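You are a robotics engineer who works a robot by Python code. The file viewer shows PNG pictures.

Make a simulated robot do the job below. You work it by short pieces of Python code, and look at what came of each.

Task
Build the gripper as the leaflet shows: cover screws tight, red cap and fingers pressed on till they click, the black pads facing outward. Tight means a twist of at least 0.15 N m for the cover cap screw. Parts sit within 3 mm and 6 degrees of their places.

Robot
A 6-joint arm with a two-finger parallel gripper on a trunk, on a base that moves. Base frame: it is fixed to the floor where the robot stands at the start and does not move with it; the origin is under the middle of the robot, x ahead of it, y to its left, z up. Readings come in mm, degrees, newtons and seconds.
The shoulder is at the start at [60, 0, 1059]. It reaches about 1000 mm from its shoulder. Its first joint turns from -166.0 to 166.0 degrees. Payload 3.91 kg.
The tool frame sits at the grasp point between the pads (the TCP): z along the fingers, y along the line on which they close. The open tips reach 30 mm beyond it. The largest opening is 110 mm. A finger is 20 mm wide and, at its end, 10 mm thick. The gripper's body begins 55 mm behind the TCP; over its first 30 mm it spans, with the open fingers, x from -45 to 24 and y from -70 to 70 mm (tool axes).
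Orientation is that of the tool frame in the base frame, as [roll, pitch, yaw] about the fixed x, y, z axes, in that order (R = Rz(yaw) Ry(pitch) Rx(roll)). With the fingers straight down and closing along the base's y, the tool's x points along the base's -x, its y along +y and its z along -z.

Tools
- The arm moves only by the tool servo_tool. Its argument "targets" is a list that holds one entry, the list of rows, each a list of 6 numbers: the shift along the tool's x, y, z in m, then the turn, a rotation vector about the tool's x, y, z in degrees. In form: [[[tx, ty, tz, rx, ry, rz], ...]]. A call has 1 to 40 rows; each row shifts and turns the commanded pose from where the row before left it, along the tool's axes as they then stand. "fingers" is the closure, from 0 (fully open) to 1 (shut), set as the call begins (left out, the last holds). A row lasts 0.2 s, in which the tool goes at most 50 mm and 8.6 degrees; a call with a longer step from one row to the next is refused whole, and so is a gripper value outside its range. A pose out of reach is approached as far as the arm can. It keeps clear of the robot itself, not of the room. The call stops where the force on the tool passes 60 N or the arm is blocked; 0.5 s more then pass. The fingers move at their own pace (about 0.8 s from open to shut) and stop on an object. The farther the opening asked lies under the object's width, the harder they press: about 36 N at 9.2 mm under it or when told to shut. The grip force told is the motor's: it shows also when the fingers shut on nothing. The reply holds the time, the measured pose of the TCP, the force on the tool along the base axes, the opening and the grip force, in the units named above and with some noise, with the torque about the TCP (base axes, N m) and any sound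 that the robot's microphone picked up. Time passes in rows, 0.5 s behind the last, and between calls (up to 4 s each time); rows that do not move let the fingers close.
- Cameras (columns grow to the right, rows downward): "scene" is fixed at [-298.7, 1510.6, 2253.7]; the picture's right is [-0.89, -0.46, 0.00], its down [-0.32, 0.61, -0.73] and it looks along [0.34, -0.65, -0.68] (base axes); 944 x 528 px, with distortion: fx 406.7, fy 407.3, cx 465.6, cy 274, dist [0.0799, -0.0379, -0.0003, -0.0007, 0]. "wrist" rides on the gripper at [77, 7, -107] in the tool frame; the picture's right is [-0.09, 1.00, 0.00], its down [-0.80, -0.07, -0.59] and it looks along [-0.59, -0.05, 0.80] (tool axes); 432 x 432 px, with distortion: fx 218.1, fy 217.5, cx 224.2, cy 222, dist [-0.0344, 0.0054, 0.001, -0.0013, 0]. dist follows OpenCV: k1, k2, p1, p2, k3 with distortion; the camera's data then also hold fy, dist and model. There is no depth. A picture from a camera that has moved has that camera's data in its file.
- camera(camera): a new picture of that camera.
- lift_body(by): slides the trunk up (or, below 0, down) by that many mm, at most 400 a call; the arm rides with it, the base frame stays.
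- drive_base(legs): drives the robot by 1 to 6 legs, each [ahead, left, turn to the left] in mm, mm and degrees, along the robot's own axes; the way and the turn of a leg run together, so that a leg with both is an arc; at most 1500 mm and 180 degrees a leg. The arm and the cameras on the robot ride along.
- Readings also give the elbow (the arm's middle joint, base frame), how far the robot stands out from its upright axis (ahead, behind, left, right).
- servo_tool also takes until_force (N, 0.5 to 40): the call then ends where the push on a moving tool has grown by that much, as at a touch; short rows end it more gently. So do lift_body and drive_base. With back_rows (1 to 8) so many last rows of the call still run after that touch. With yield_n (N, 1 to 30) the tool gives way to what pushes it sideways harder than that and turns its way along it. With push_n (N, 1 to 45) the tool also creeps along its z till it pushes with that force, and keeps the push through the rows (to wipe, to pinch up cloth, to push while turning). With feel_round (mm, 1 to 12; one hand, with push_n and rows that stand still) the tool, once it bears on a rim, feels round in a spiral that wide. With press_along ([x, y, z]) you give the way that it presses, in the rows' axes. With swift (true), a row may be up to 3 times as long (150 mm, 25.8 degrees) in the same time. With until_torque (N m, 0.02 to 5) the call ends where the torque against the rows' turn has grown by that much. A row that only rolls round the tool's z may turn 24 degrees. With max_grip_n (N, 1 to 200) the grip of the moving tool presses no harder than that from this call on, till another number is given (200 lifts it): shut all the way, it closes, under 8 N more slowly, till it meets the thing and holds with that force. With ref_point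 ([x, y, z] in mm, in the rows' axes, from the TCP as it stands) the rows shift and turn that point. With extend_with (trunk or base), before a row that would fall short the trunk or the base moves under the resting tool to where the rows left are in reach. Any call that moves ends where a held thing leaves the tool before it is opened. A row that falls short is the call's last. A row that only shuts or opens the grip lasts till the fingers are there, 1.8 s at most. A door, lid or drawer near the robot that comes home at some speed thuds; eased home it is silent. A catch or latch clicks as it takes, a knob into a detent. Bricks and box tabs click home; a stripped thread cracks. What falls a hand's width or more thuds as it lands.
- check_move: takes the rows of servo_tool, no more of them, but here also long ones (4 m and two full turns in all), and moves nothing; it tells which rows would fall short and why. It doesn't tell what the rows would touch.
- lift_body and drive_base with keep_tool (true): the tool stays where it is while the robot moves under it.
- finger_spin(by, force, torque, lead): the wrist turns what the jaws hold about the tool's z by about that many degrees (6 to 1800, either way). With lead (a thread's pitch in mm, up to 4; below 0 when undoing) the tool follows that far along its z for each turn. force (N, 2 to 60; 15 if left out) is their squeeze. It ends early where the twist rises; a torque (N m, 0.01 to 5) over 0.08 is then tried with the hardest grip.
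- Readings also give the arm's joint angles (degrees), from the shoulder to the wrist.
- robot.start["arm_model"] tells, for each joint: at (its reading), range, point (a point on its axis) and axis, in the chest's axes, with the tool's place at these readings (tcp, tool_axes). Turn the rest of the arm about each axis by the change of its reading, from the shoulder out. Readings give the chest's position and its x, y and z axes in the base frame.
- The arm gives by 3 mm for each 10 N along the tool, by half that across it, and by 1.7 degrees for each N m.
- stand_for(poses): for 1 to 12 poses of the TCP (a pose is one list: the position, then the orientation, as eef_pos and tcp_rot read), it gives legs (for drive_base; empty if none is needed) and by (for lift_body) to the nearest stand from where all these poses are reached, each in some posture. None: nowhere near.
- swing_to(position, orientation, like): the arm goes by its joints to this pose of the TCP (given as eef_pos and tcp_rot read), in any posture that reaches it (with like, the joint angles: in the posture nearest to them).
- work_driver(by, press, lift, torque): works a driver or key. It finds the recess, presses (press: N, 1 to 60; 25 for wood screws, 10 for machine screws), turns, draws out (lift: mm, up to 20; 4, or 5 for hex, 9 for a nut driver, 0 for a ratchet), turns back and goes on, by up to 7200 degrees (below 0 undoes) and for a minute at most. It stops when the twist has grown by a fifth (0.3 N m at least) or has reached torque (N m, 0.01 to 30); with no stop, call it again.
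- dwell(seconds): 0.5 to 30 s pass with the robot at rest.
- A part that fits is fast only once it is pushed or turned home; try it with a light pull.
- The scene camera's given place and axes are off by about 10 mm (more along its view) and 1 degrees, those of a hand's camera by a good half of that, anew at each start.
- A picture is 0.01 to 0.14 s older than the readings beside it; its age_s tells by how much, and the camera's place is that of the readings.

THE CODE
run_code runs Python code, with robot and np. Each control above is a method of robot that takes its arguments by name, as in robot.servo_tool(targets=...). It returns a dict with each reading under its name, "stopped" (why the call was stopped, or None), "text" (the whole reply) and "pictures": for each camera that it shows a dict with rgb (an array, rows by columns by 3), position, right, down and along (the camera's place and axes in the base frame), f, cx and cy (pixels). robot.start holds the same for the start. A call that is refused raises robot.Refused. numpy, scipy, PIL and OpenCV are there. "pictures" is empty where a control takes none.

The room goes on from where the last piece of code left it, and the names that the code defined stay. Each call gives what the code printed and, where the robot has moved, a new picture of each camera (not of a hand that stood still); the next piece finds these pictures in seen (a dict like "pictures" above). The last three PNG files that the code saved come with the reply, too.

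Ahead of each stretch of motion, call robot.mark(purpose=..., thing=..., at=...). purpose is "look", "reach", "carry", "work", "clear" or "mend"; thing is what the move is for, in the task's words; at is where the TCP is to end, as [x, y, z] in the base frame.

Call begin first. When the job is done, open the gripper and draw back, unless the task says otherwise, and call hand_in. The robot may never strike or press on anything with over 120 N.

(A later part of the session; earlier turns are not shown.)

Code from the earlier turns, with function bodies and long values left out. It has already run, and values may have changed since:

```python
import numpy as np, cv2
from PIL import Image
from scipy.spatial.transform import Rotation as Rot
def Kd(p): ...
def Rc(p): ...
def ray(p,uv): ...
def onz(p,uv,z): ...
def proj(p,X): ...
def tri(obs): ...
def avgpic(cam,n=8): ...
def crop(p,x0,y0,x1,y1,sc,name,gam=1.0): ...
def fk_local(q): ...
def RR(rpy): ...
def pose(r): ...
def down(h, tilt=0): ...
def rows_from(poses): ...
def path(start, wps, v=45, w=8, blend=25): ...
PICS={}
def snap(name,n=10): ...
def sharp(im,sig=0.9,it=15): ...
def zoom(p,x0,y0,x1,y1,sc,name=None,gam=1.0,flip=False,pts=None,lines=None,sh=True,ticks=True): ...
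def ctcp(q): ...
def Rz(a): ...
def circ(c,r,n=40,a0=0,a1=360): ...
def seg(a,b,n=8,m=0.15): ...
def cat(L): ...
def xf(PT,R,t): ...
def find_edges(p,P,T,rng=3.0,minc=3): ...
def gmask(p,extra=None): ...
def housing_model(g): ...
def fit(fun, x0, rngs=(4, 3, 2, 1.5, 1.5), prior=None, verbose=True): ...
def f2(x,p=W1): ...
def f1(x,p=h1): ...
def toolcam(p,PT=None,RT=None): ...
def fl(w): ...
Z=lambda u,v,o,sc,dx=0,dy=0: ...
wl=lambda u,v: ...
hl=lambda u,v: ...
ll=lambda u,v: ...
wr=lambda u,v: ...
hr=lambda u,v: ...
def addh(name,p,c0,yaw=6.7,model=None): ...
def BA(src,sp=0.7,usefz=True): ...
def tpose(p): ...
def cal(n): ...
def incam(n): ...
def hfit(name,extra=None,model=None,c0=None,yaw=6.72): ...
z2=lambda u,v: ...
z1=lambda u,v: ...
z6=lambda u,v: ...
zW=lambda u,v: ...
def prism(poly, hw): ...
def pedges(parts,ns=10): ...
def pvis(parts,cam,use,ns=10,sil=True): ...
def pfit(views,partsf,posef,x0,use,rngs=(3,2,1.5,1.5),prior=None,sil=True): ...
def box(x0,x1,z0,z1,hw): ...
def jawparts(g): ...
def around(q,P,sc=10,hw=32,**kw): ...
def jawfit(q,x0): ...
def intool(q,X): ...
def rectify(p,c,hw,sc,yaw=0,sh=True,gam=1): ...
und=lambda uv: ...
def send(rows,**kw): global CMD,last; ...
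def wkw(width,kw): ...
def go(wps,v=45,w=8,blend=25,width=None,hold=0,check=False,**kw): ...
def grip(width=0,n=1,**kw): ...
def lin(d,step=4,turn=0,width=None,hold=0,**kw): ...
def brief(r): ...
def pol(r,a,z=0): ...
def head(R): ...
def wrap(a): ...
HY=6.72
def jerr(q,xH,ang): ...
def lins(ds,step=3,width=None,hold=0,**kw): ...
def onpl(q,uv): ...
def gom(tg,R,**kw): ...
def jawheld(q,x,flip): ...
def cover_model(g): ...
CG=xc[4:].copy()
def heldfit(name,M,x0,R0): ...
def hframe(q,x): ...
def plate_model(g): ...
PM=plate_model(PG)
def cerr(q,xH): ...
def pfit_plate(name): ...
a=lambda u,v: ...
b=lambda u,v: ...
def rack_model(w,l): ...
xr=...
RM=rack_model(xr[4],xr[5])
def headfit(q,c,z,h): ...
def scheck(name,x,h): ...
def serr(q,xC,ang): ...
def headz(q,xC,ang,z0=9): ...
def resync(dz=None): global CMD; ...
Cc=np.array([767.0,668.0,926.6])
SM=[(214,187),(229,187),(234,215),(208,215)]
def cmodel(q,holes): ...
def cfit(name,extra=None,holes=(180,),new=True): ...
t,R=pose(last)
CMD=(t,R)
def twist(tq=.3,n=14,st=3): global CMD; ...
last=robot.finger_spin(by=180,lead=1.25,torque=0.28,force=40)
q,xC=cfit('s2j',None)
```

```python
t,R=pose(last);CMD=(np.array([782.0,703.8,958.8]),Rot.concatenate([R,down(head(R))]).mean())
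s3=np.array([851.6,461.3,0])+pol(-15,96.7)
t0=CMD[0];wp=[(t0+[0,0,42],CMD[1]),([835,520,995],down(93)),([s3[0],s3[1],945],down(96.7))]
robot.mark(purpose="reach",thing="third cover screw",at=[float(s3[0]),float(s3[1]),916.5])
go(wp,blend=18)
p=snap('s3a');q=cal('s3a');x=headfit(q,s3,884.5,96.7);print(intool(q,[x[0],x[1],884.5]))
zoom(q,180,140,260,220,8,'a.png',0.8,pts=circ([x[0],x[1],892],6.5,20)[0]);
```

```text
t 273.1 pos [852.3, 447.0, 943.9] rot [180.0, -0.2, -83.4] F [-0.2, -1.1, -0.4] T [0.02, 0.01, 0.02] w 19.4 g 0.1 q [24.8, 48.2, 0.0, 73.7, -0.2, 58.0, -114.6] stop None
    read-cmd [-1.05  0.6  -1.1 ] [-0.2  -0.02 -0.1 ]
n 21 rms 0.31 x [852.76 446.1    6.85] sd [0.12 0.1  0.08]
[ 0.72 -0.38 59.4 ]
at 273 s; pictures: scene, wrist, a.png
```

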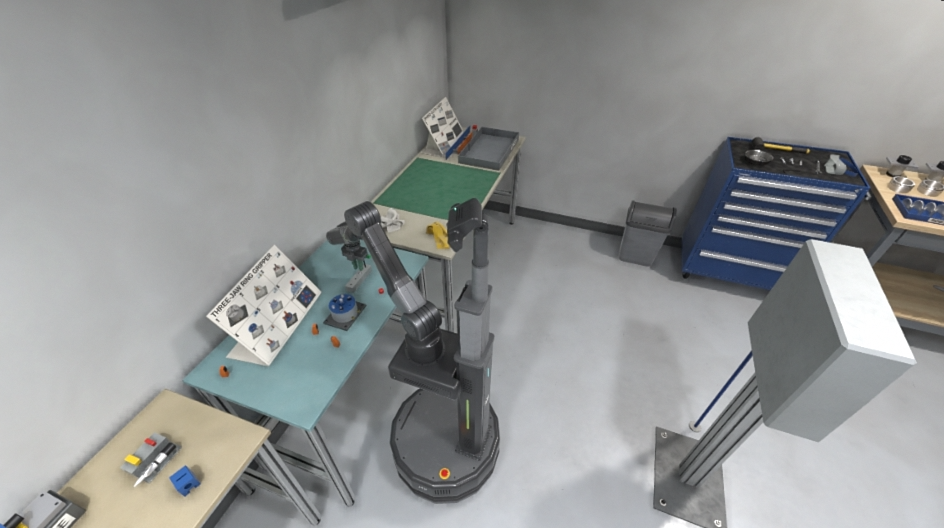

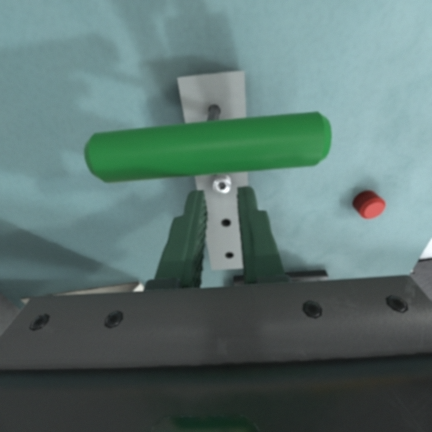

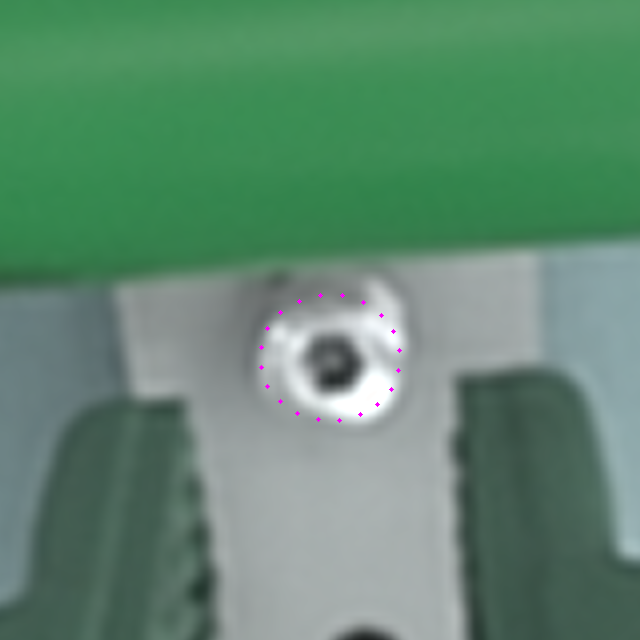

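```python
gmask(p,[(80,133),(335,105),(335,168),(80,188)]);q=cal('s3a')
x_=fit(lambda x:[(q,)+xf(RM,Rz(x[3]),x[:3])],xr[:4],(3,2,1.5))
c=onz(q,(221.6,185.2),x_[2]+7.7);print(c,x_[:3]+pol(-15,x_[3]+90))
dd=np.r_[c[:2],x_[2]+31.6]-q['T'][0];print(dd)
lin([dd[0]*.8,dd[1]*.6,dd[2]],5,until_force=4)
if not last['stopped']:
    grip()
p=snap('s3b');q=cal('s3b')
zoom(q,180,160,260,240,8,'a.png',0.8);
```

```text
n 45 rms 0.13 x [850.97 461.18 885.23   6.6 ] sd [0.05 0.02 0.07 0.04]
[852.47 445.92 892.93] [852.69 446.28 885.23]
[  0.17  -1.08 -27.07]
t 274.7 pos [855.0, 446.6, 918.2] rot [180.0, -0.2, -83.4] F [0.0, -0.4, 0.0] T [-0.01, -0.01, 0.03] w 19.4 g 0.1 q [24.8, 50.6, 0.0, 74.1, -0.2, 55.3, -114.6] stop None
    read-cmd [1.51 0.84 0.27] [-0.2  -0.02 -0.1 ]
t 275.5 pos [855.3, 446.6, 918.3] rot [179.9, -0.2, -83.4] F [-1.2, -1.3, 0.1] T [-0.02, 0.04, 0.01] w 11.9 g 36.2 q [24.8, 50.6, 0.0, 74.0, -0.2, 55.5, -114.6] stop None
    mean force : [-0.28, -0.11, 0.25]
    read-cmd [1.81 0.84 0.37] [-0.21  0.08 -0.1 ]
at 276 s; pictures: scene, wrist, a.png
```

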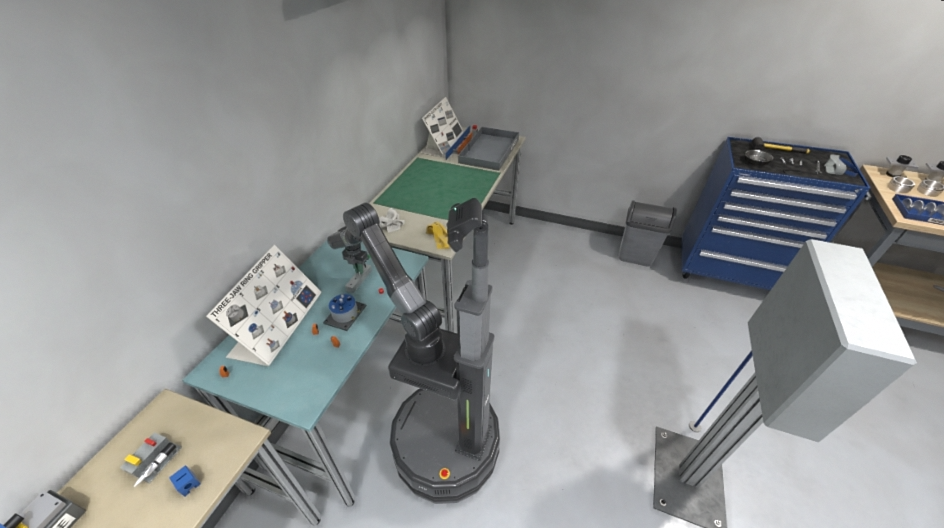

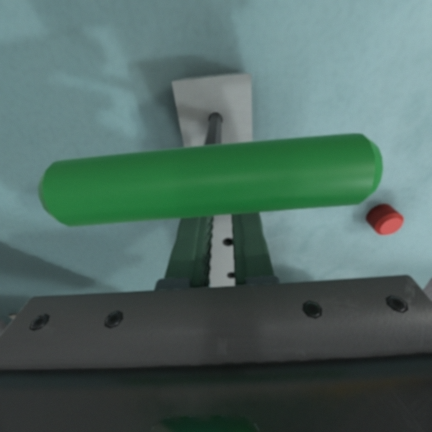

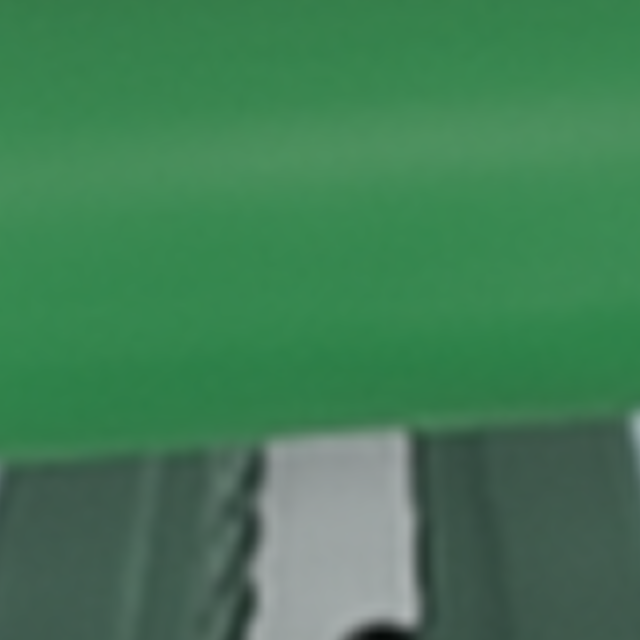

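```python
tg=Cc+pol(40,6.7+180)
robot.mark(purpose="carry",thing="third cover screw",at=[float(tg[0]),float(tg[1]),965])
CMD=(CMD[0]+[.5,.7,0],CMD[1]);t0=CMD[0]
go([(t0+[0,0,50],CMD[1]),([810,520,1003],down(96.7)),(tg+[3,-8,72],down(96.7)),(tg+[0,0,51],down(96.7))],v=35,blend=16,hold=1)
q,xC=cfit('s3c',SM);ST=np.array([0,0,45.]);e=serr(q,xC,180);zoom(q,190,160,255,220,14,'b.png',0.8,pts=np.r_[circ(q['T'][0]+q['T'][1].apply(ST-[0,0,.8]),4,16)[0],circ(q['T'][0]+q['T'][1].apply(ST-[0,0,19.5]),6.6,16)[0]]);
```

```text
t 278.8 pos [727.3, 662.5, 978.2] rot [179.9, -0.2, -83.3] F [0.5, 1.3, -0.1] T [0.04, 0.01, 0.0] w 11.9 g 35.8 q [0.4, 27.6, 0.0, 104.4, -0.1, 48.1, -90.3] stop None
    read-cmd [ 0.03 -0.83  0.6 ] [-0.21  0.08 -0.  ]
n 93 rms 0.22 x [767.1  667.57 924.48   6.66] sd [0.05 0.04 0.08 0.07]
err [-0.13 -0.55  8.72]
at 279 s; pictures: scene, wrist, b.png
```

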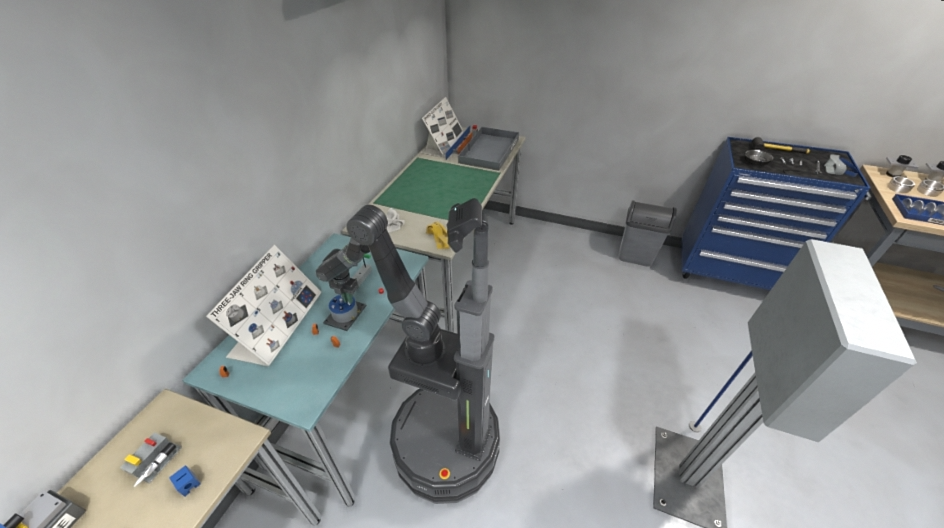

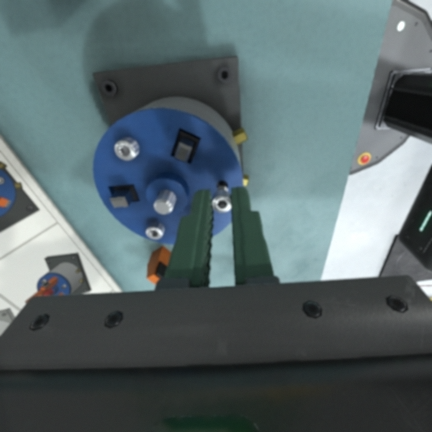

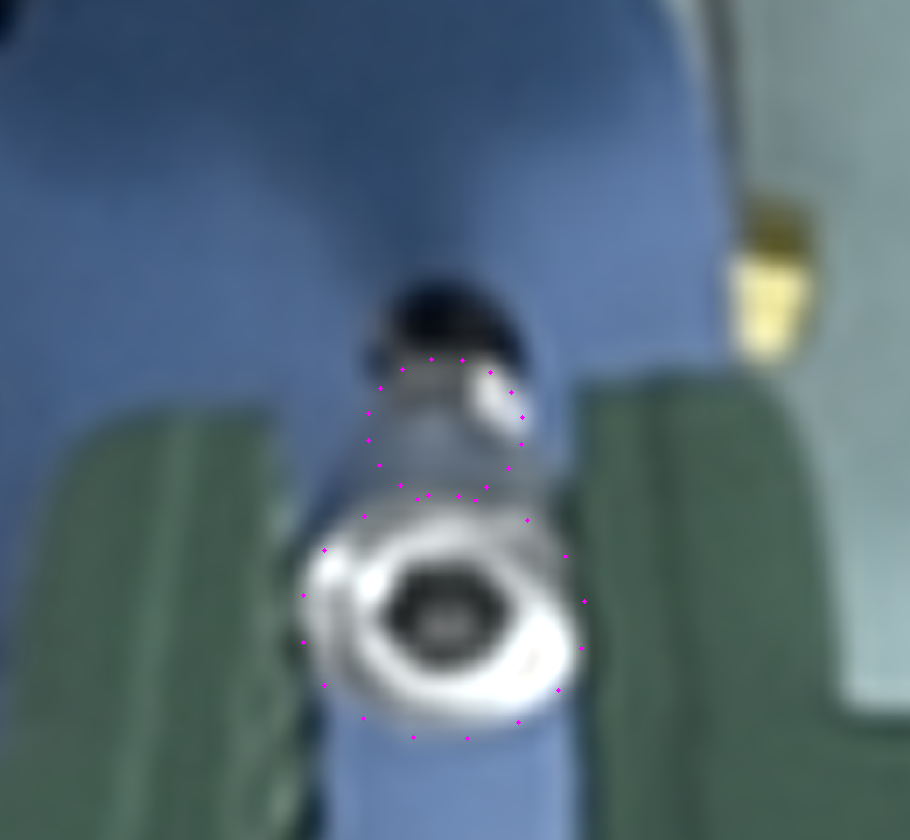

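```python
ST=np.array([.3,0,45.])
lins([[.1,.5,-4],[0,0,-14]],2,until_force=4)
q,xC=cfit('s3d',SM,holes=());e=serr(q,xC,180);zoom(q,190,160,255,220,10,'b.png',0.8);
```

```text
t 281.1 pos [727.8, 663.7, 966.0] rot [180.0, -0.3, -83.4] F [2.4, -0.8, -1.3] T [-0.07, -0.07, 0.01] w 11.9 g 35.8 q [0.3, 29.1, 0.0, 105.3, -0.3, 45.6, -90.1] stop stopped in row 9: the force on the tool changed by as much as was asked; the commanded pose now lies on the row's line, as far along as the tool got
    read-cmd [0.46 0.04 0.  ] [-0.3  -0.03 -0.1 ]
n 86 rms 0.24 x [768.1  668.75 925.5    6.7 ] sd [0.06 0.04 0.08 0.08]
err [-0.54 -0.91 -4.5 ]
at 281 s; pictures: scene, wrist, b.png
```

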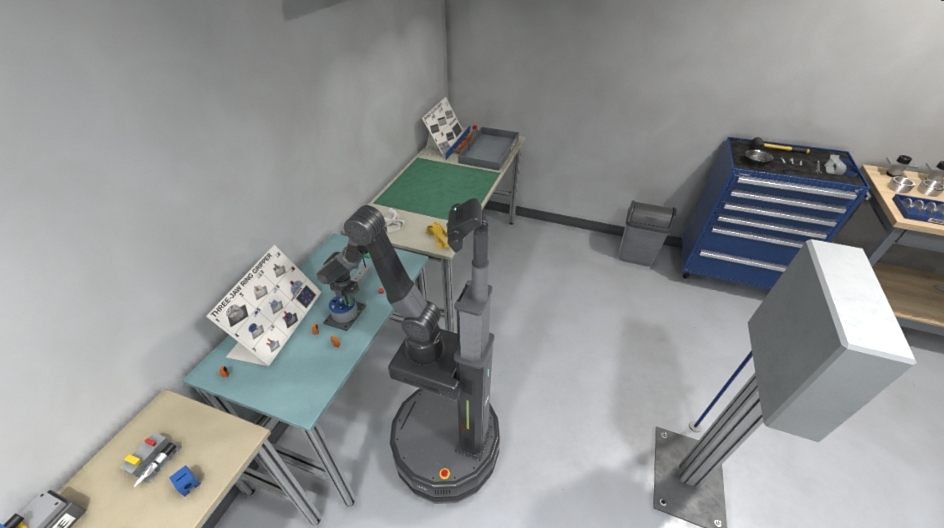

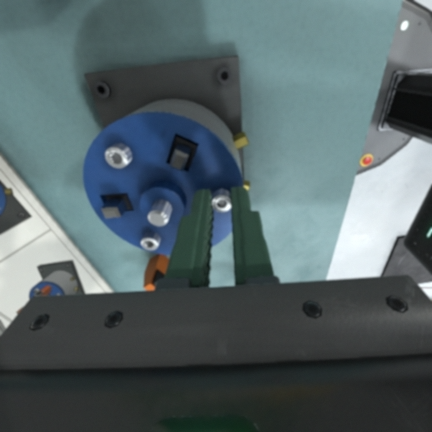

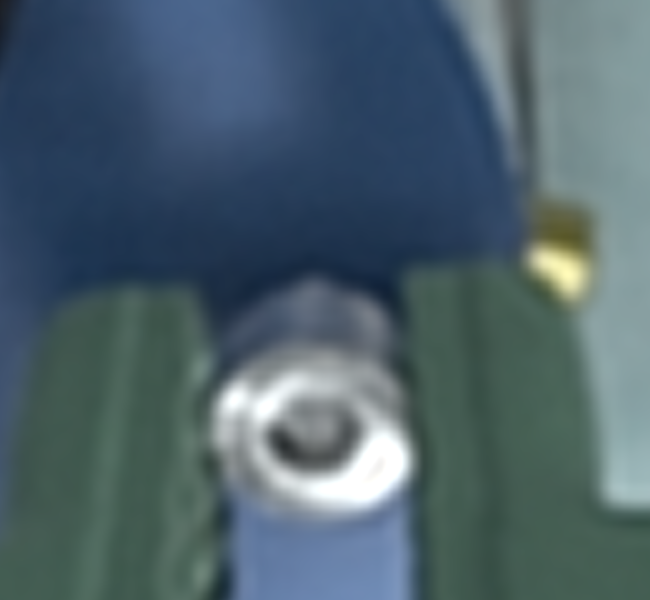

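```python
robot.mark(purpose="work",thing="third cover screw",at=[727.5,663.5,959])
last=robot.finger_spin(by=1800,lead=1.7,torque=0.28,force=20);brief(last)
q,xC=cfit('s3e',None,holes=());zoom(q,180,160,265,230,8,'b.png',0.8);print(intool(q,xC[:3]+pol(40,xC[3]+180)));g_=headz(q,xC,180)
```

```text
t 341.8 pos [726.2, 662.1, 961.8] rot [-179.5, 0.1, 35.6] F [0.2, 0.2, 0.8] T [-0.01, -0.04, -0.02] w 20.0 g 0.0 q [0.6, 29.8, 0.0, 105.2, 0.4, 45.4, 150.4] stop None
    mean force : [-1.2, 0.06, 0.53]
    fingers rolled : 1680.0
    strokes : 10
n 104 rms 0.18 x [766.55 667.67 926.31   6.7 ] sd [0.02 0.02 0.03 0.06]
[ 1.08 -0.08 35.49]
gap,side,r [0.75 0.12 6.34]
at 342 s; pictures: scene, wrist, b.png
```

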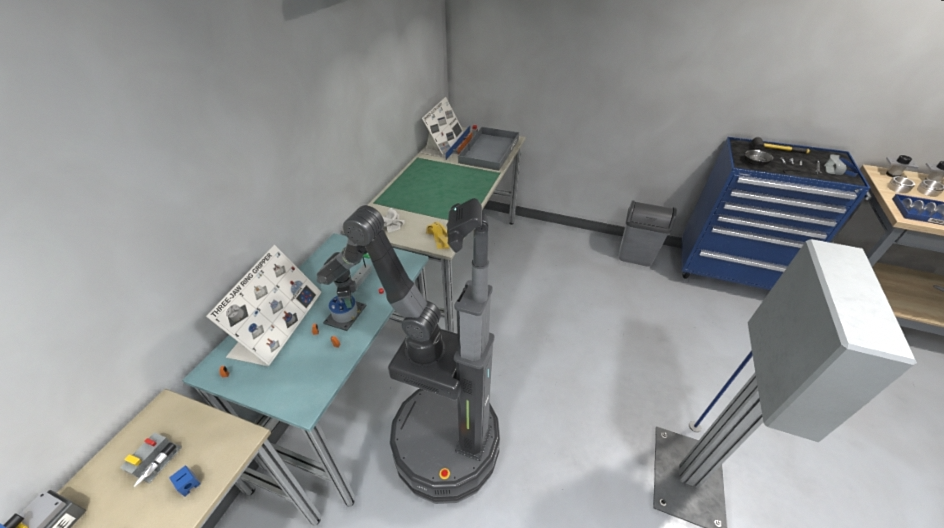

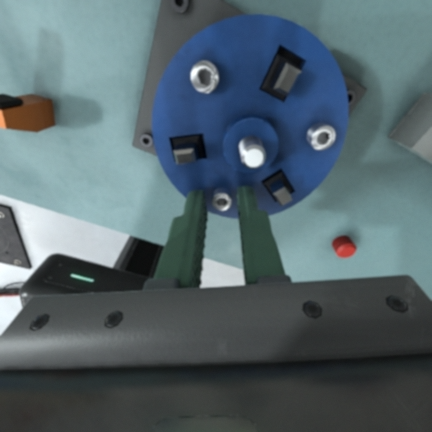

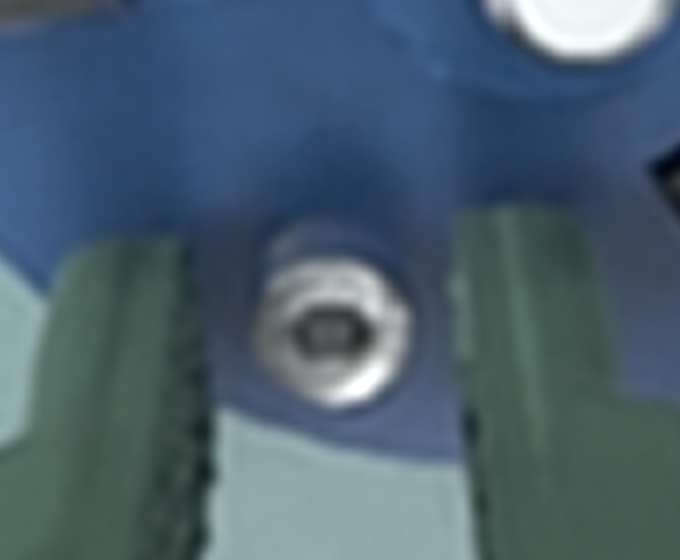

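```python
t,R=pose(last);CMD=(t,R)
rows=[[0.0007,0,0.0033,0,0,0]]+[[0,0,0,0,0,-23.]]*10
send(rows)
last=robot.finger_spin(by=540,lead=1.25,torque=0.28,force=40);brief(last)
q,xC=cfit('s3f',None,holes=());zoom(q,180,160,265,230,8,'b.png',0.8);print(intool(q,xC[:3]+pol(40,xC[3]+180)));g_=headz(q,xC,180)
```

```text
t 344.4 pos [729.1, 662.9, 958.8] rot [179.4, 0.1, -94.0] F [0.0, -0.2, -0.7] T [0.02, 0.0, -0.01] w 20.0 g 0.1 q [0.6, 30.3, 0.0, 104.9, 0.3, 45.3, -80.0] stop None
    read-cmd [2.35 0.37 0.3 ] [-0.2   0.22  0.4 ]
t 362.8 pos [726.8, 662.2, 957.8] rot [179.2, 0.3, -144.6] F [-1.0, 1.2, 0.0] T [0.0, 0.02, -0.04] w 20.3 g 0.0 q [0.9, 30.1, 0.0, 105.2, 1.1, 44.8, -30.5] stop it turns too hard, or the strokes slip, at about 0.23 N m
    mean force : [-0.13, 1.07, 1.27]
    fingers rolled : 283.0
    strokes : 4
n 68 rms 0.21 x [766.6  667.56 925.08   6.7 ] sd [0.06 0.04 0.1  0.07]
[-0.31  0.06 32.73]
gap,side,r [-0.21  0.02  6.78]
at 363 s; pictures: scene, wrist, b.png
```

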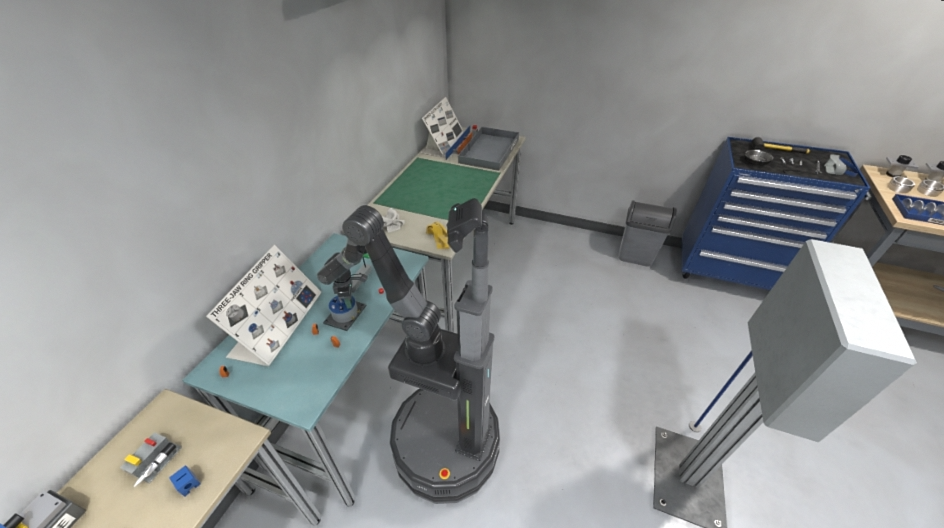

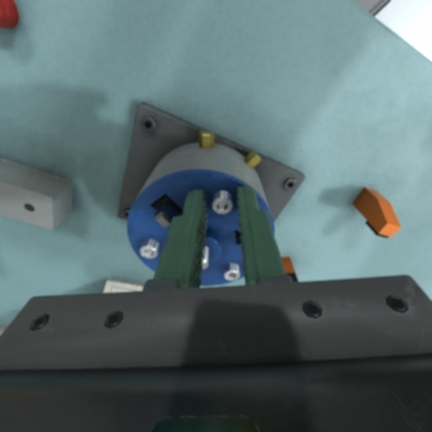

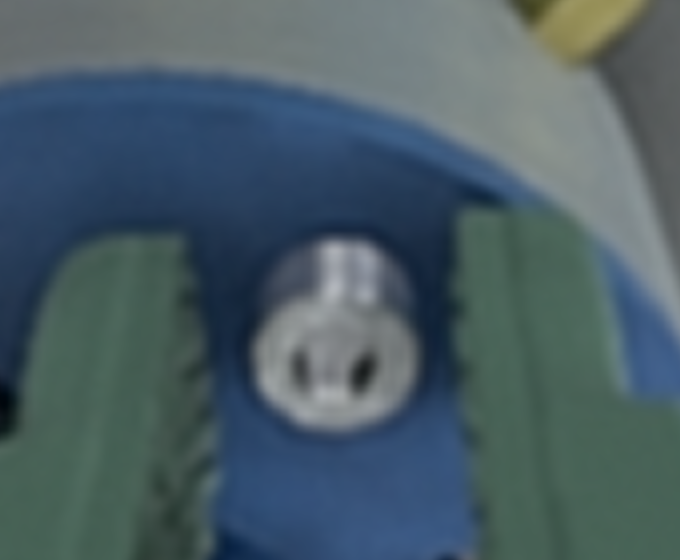

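```python
def capmodel(q,c,r,H):
    v=c-q['position'];h=np.degrees(np.arctan2(v[1],v[0]))
    return cat([circ(c+[0,0,H],r,20,h-80,h+80),circ(c,r,16,h+110,h+250)])
vs=[cal(n) for n in('s1d','h1','s3b','pi8','s3e','j1c')]
for v in vs:v.pop('mask',None)
f=lambda x:[(v,)+capmodel(v,x[:3]+x[5+3*i:8+3*i],x[3],x[4]) for i,v in enumerate(vs)]
xk=fit(f,[708.5,478,850.5,12,18]+[0]*18,(4,3,2,1.5),prior=lambda x:x[5:]/.6)
Image.fromarray(np.hstack([around(a[0],a[1],7,30,gam=.8) for a in f(xk)[:4]])).save('a.png')
Image.fromarray(np.vstack([np.hstack([zoom(PICS['s2f'],88,8,168,78,8),zoom(PICS['s2f'],12,130,92,200,8)]),np.hstack([zoom(PICS['s2d'],350,3,430,73,8),zoom(PICS['s2j'],352,133,432,203,8)])])).save('b.png')
```

```text
n 216 rms 0.17 x [708.9  479.23 851.01  11.57  15.46   0.52   0.57  -0.19   0.36   0.32
   0.3    0.72  -0.18  -0.19  -0.38  -0.19  -0.46  -0.47  -0.79   0.2
  -0.76   0.26   0.34] sd [0.15 0.18 0.22 0.04 0.11 0.15 0.21 0.25 0.15 0.22 0.25 0.22 0.23 0.23
 0.16 0.28 0.23 0.17 0.26 0.24 0.16 0.27 0.23]
at 363 s; pictures: a.png, b.png
```

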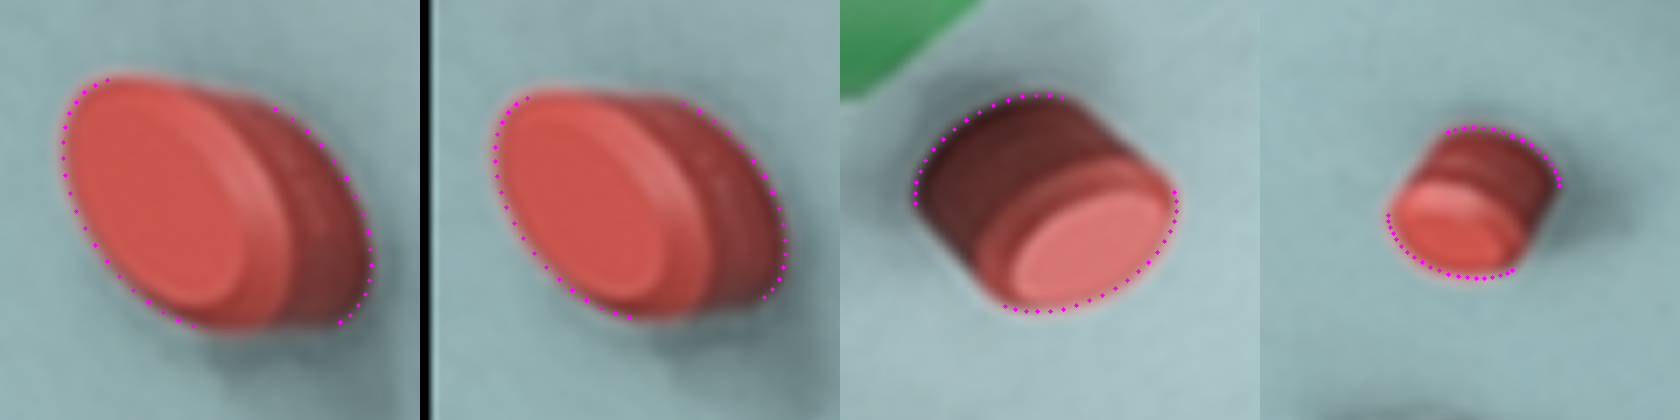

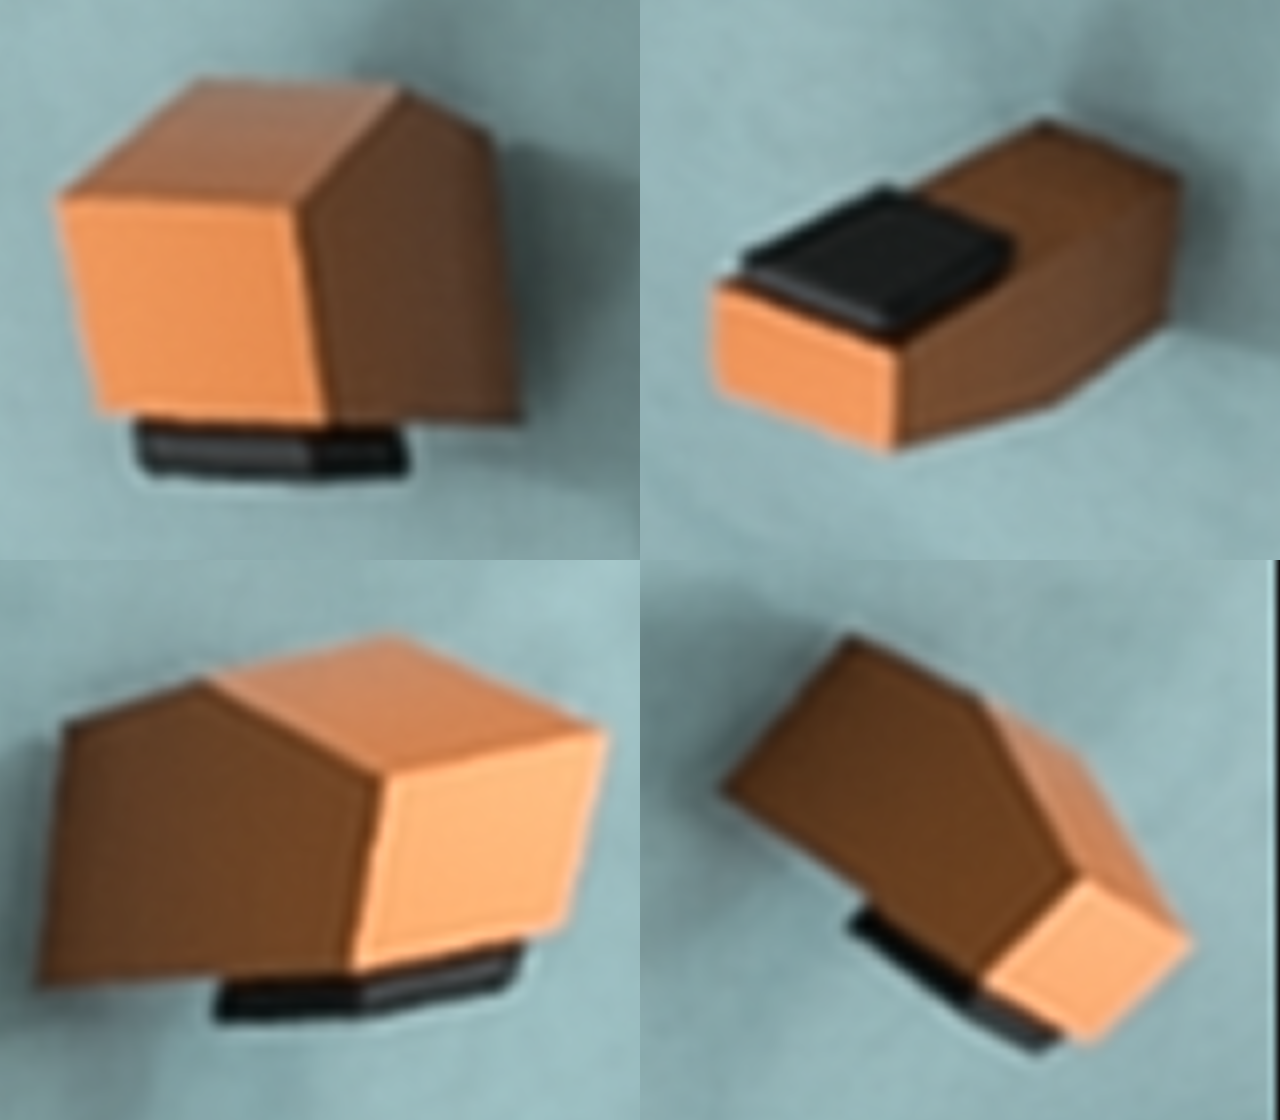

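```python
t,R=pose(last);CMD=(np.array([727.0,662.5,958]),R)
robot.mark(purpose="clear",thing="third cover screw",at=[727,662,990])
go([(CMD[0]+[-2,0,30],down(33))],v=30,blend=5)
robot.mark(purpose="reach",thing="red cap",at=[709,479.3,885])
go([([712,540,975],down(15)),([709.2,479.5,915],down(HY))],blend=20,width=42)
def capfit(name,c,z=851):
    p=snap(name);gmask(p);q=cal(name);x=fit(lambda x:[(q,)+capmodel(q,np.r_[x,z],xk[3],xk[4])],c[:2],(3,2,1.5));d=intool(q,np.r_[x,z]);print('in tool',d);return q,x,d
q,x,d=capfit('k1',xk)
zoom(q,180,150,260,230,8,'a.png',0.8,pts=capmodel(q,np.r_[x,851],xk[3],xk[4])[0]);
```

```text
t 363.6 pos [726.8, 661.3, 989.6] rot [-180.0, 0.2, -146.9] F [-0.1, -0.1, 0.3] T [0.01, 0.0, 0.03] w 20.3 g 0.0 q [0.6, 26.1, 0.0, 104.2, 0.1, 49.5, -27.0] stop None
    read-cmd [ 1.8 -1.2  1.6] [ 0.11 -0.17  0.1 ]
t 365.8 pos [711.1, 478.8, 917.0] rot [-179.8, -0.1, -173.1] F [0.0, -1.0, 0.7] T [0.01, -0.03, -0.01] w 42.5 g 0.0 q [26.4, 38.1, 0.0, 101.1, -0.2, 40.6, -26.3] stop None
    read-cmd [ 1.9 -0.7  2. ] [-0.21  0.08  0.18]
n 36 rms 0.09 x [708.34 477.72] sd [0.03 0.03]
in tool [ 2.79 -0.54 66.01]
at 366 s; pictures: scene, wrist, a.png
```

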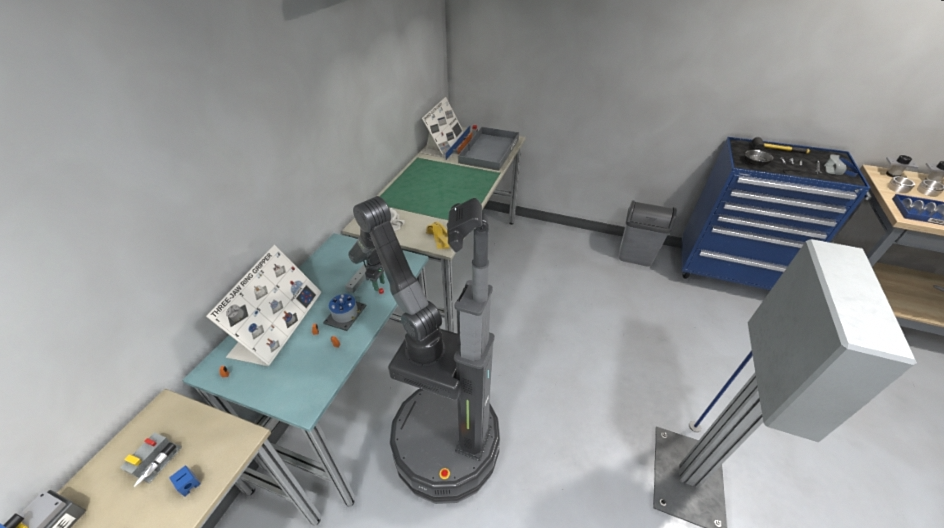

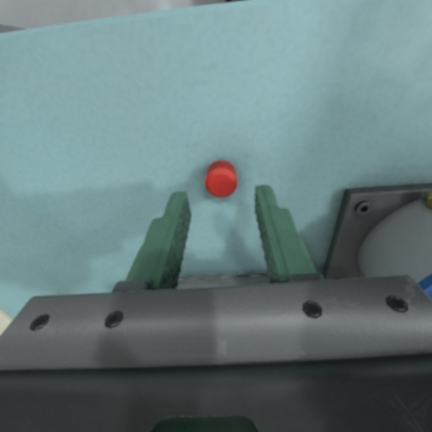

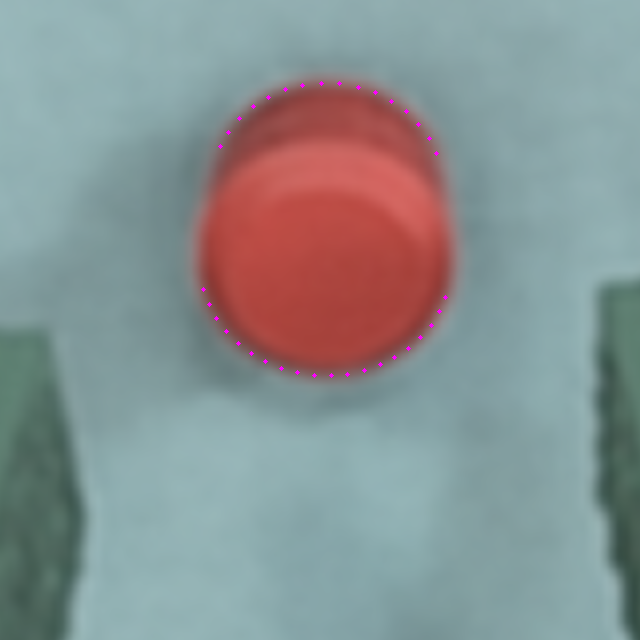

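```python
CMD=(CMD[0]+[1.3,-.5,1.3],CMD[1])
lin([-2.0,-.6,-31.5],11)
q,x,d=capfit('k2',x)
if abs(d[0])<2.5 and abs(d[1])<2.5:
    grip();q,x,d=capfit('k3',x)
zoom(q,180,160,260,240,8,'a.png',0.8,pts=capmodel(q,np.r_[x,851],xk[3],xk[4])[0]);
```

```text
t 366.8 pos [709.6, 478.5, 885.0] rot [-179.9, -0.1, -173.1] F [0.3, -0.4, 0.1] T [0.0, -0.02, 0.0] w 42.5 g 0.0 q [26.6, 42.1, 0.0, 102.0, -0.2, 35.7, -26.4] stop None
    read-cmd [1.1 0.1 0.2] [-0.11  0.09  0.18]
n 36 rms 0.21 x [708.75 477.88] sd [0.04 0.05]
in tool [ 0.87 -0.41 34.  ]
t 367.9 pos [709.6, 479.9, 885.1] rot [180.0, -0.1, -173.0] F [0.2, 0.4, 0.0] T [0.01, 0.0, -0.04] w 22.9 g 35.7 q [26.6, 42.1, 0.0, 101.9, -0.2, 36.0, -26.5] stop None
    mean force : [-0.1, -0.01, -0.32]
    read-cmd [1.1 1.5 0.3] [-0.01  0.1   0.28]
n 29 rms 0.18 x [709.1  479.69] sd [0.03 0.05]
in tool [ 0.46 -0.11 34.1 ]
at 368 s; pictures: scene, wrist, a.png
```

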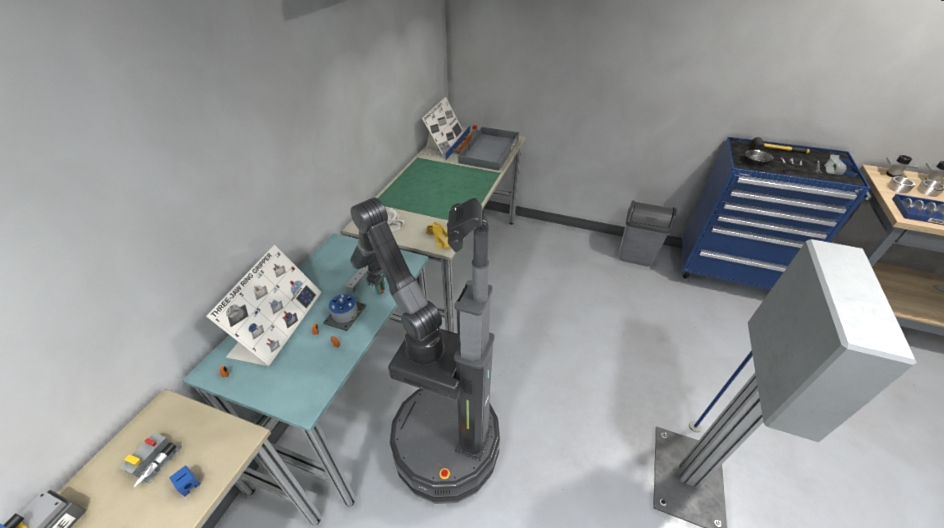

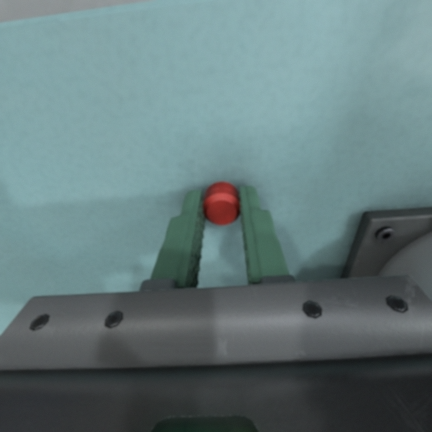

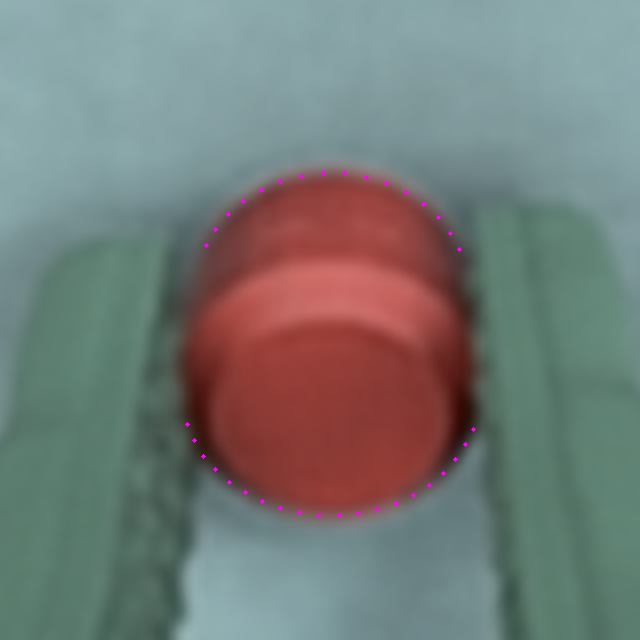

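```python
CMD=(CMD[0]+[.7,.4,0],CMD[1]);KT=np.array([.46,-.1,34.1]);t0=CMD[0]
Cc=np.array([766.9,667.9,926.0]);tg=np.array([767.4,668.0,988.5])
robot.mark(purpose="carry",thing="red cap",at=[767.4,668,973])
go([(t0+[3,12,70],down(HY)),([742,590,1000],down(HY)),(tg+[-2,-8,7],down(HY)),(tg,down(HY))],v=40,blend=18,hold=1)
KM=[(203,180),(240,180),(240,226),(203,226)]
def afit(name,extra=None,new=True):
    p=snap(name) if new else PICS[name];gmask(p,extra);q=cal(name)
    L=[cmodel(q,())];im=p['rgb'];M=xf(PM,Rz(0),[0,0,-6]);u=np.clip(np.round(proj(q,xf(M,Rz(6.7),Cc)[0])).astype(int),0,431)
    bl=cv2.dilate((im[...,2]>im[...,1]*1.3).astype(np.uint8),np.ones((11,11),np.uint8))>0;k=~bl[u[:,1],u[:,0]]
    if abs(wrap(head(q['T'][1])))<35: L.append((M[0][k],M[1][k]))
    M=cat(L);x=fit(lambda x:[(q,)+xf(M,Rz(x[3]),x[:3])],list(Cc)+[6.7],prior=lambda x:(x[3:]-6.7)/.1);q['pts']=xf(M,Rz(x[3]),x[:3])[0];return q,x
q,xC=afit('k4',KM);e=q['T'][0]+q['T'][1].apply(KT)-xC[:3];print('err',e)
zoom(q,130,90,310,250,5,'a.png',0.8,pts=q['pts']);
```

```text
t 370.8 pos [766.7, 668.5, 989.1] rot [-179.9, -0.1, -173.0] F [-0.2, -0.4, -0.1] T [0.0, 0.01, 0.04] w 22.9 g 35.7 q [0.2, 30.4, 0.0, 97.6, -0.1, 52.0, -0.3] stop None
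    read-cmd [-0.7  0.5  0.6] [-0.11  0.09  0.28]
n 147 rms 0.27 x [767.34 667.82 927.3    6.83] sd [0.04 0.03 0.08 0.05]
err [-1.15  0.46 27.7 ]
at 371 s; pictures: scene, wrist, a.png
```

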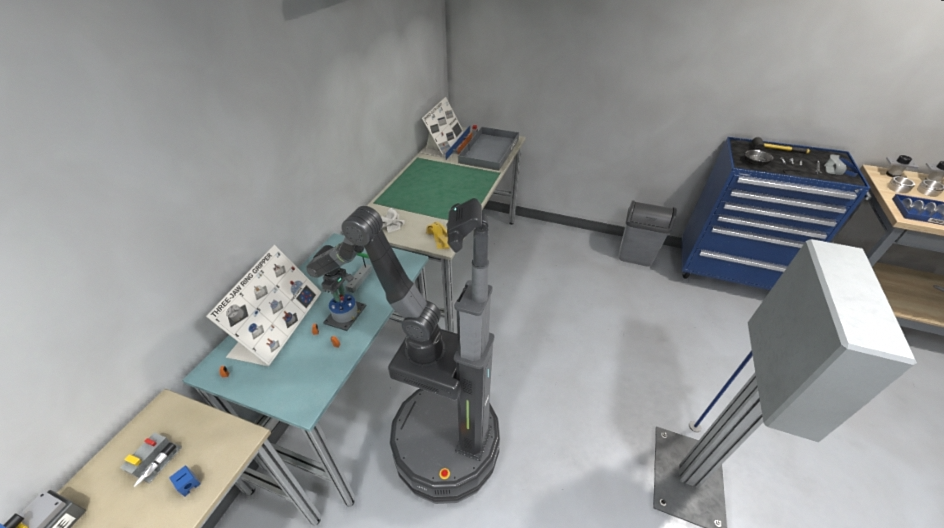

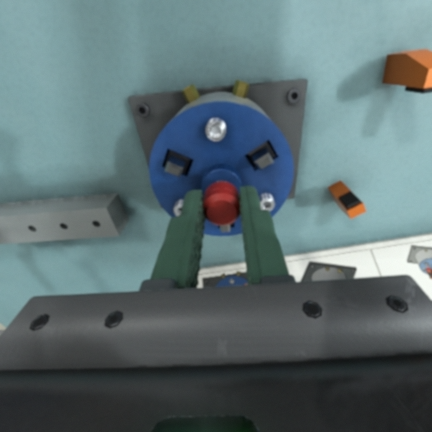

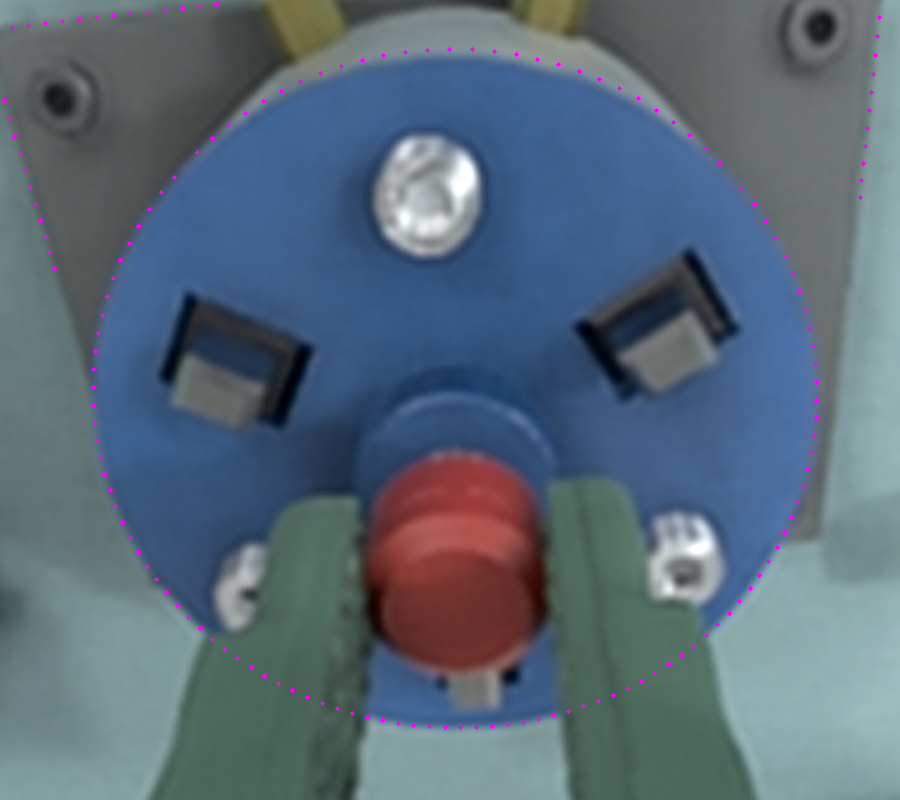

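```python
def cmodel(q,holes):
    P,T=circ([0,0,0],CG[0],120);c=Rz(-HY).apply(q['position']-Cc);out=((c[:2]-P[:,:2])*P[:,:2]).sum(1)>0;P[out,2]=-4.5
    return cat([(P,T)]+[circ(pol(40,a),CG[4]/2,16) for a in holes])
q,xC=afit('k4',KM,False);e=q['T'][0]+q['T'][1].apply(KT)-xC[:3];print('err',e)
lins([[-.8*e[0],-.6*e[1],-2],[0,0,-15]],2,until_force=5)
q,xC=afit('k5',KM);e=q['T'][0]+q['T'][1].apply(KT)-xC[:3];print('err',e)
zoom(q,180,160,260,240,8,'a.png',0.8);
```

```text
n 149 rms 0.26 x [767.38 667.81 927.27   6.84] sd [0.04 0.03 0.08 0.05]
err [-1.2   0.46 27.74]
t 373.1 pos [766.3, 669.7, 979.3] rot [-179.8, -0.1, -173.2] F [-0.1, -0.3, 1.7] T [-0.04, 0.0, 0.0] w 22.9 g 36.2 q [0.2, 31.5, 0.0, 98.0, -0.2, 50.6, -0.1] stop stopped in row 9: the force on the tool changed by as much as was asked; the commanded pose now lies on the row's line, as far along as the tool got
    read-cmd [-1.61  1.85 -0.12] [-0.21  0.08  0.08]
n 149 rms 0.25 x [766.04 668.97 927.11   6.81] sd [0.04 0.03 0.07 0.04]
err [-0.24  0.47 18.09]
at 373 s; pictures: scene, wrist, a.png
```

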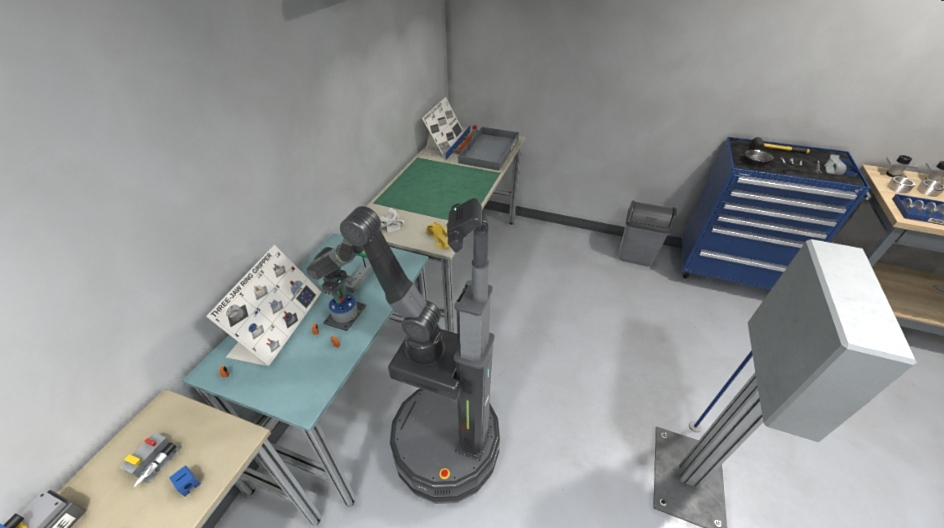

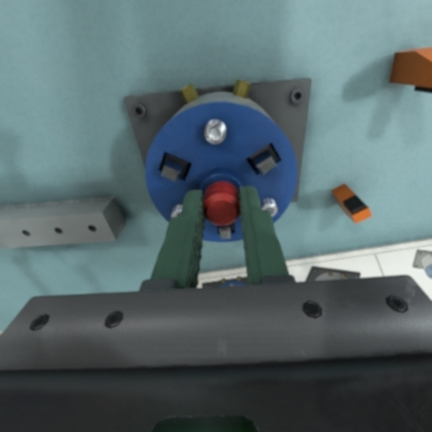

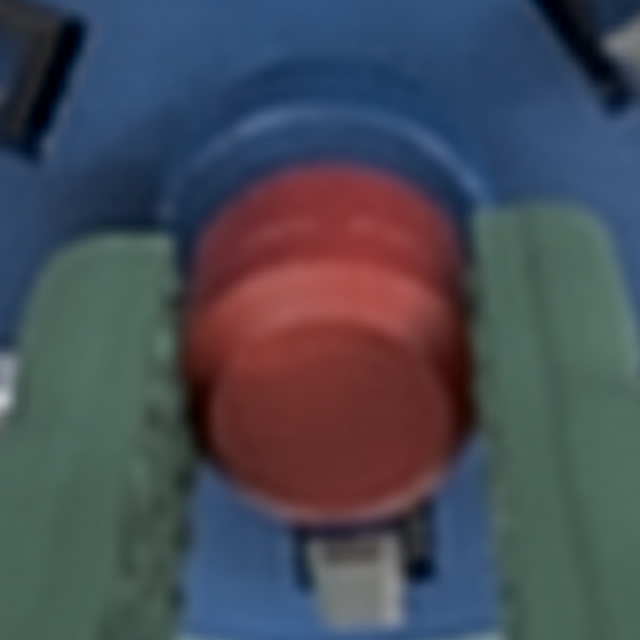

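```python
robot.mark(purpose="work",thing="red cap",at=[767,668.5,974])
lin([0,0,-13],1.5,until_force=25);print(last['text'][-300:])
q,xC=afit('k6',KM);e=q['T'][0]+q['T'][1].apply(KT)-xC[:3];print('err',e)
def capz(q,xC):
    gmask(q);return fit(lambda x:[(q,)+capmodel(q,xC[:3]+[0,0,x[0]]+q['T'][1].apply([0,x[1],0]),xk[3],xk[4])],[15,0],(4,3,2,1.5))
capz(q,xC)
zoom(q,180,160,260,240,8,'a.png',0.8);
```

```text
t 375.2 pos [767.7, 668.3, 976.4] rot [-179.8, 0.3, -172.8] F [-2.9, -2.2, 24.1] T [-0.02, 0.02, 0.04] w 23.0 g 36.1 q [0.3, 31.9, 0.0, 98.1, -0.3, 49.7, -0.4] stop None
    heard : snap
    read-cmd [-0.21  0.45  9.98] [-0.16 -0.32  0.48]
 the tool's z of: [170.0, -170.0]
trunk travel left (down, up): [-474.0, 66.0]
robot x, y, heading: [272.5, 679.9, 6.9]
stands out: [533.0, 280.0, 280.0, 280.0]
chest position: [272.8, 678.3, 1059.3]
chest axes: [[0.993, 0.1179, 0.0007], [-0.1179, 0.993, 0.0001], [-0.0006, -0.0001, 1.0]]
heard: snap
n 145 rms 0.26 x [767.36 668.06 926.38   6.83] sd [0.04 0.03 0.07 0.05]
err [ 0.09 -0.05 15.92]
n 26 rms 0.27 x [15.47 -0.28] sd [0.1 0.1]
at 375 s; pictures: scene, wrist, a.png
```

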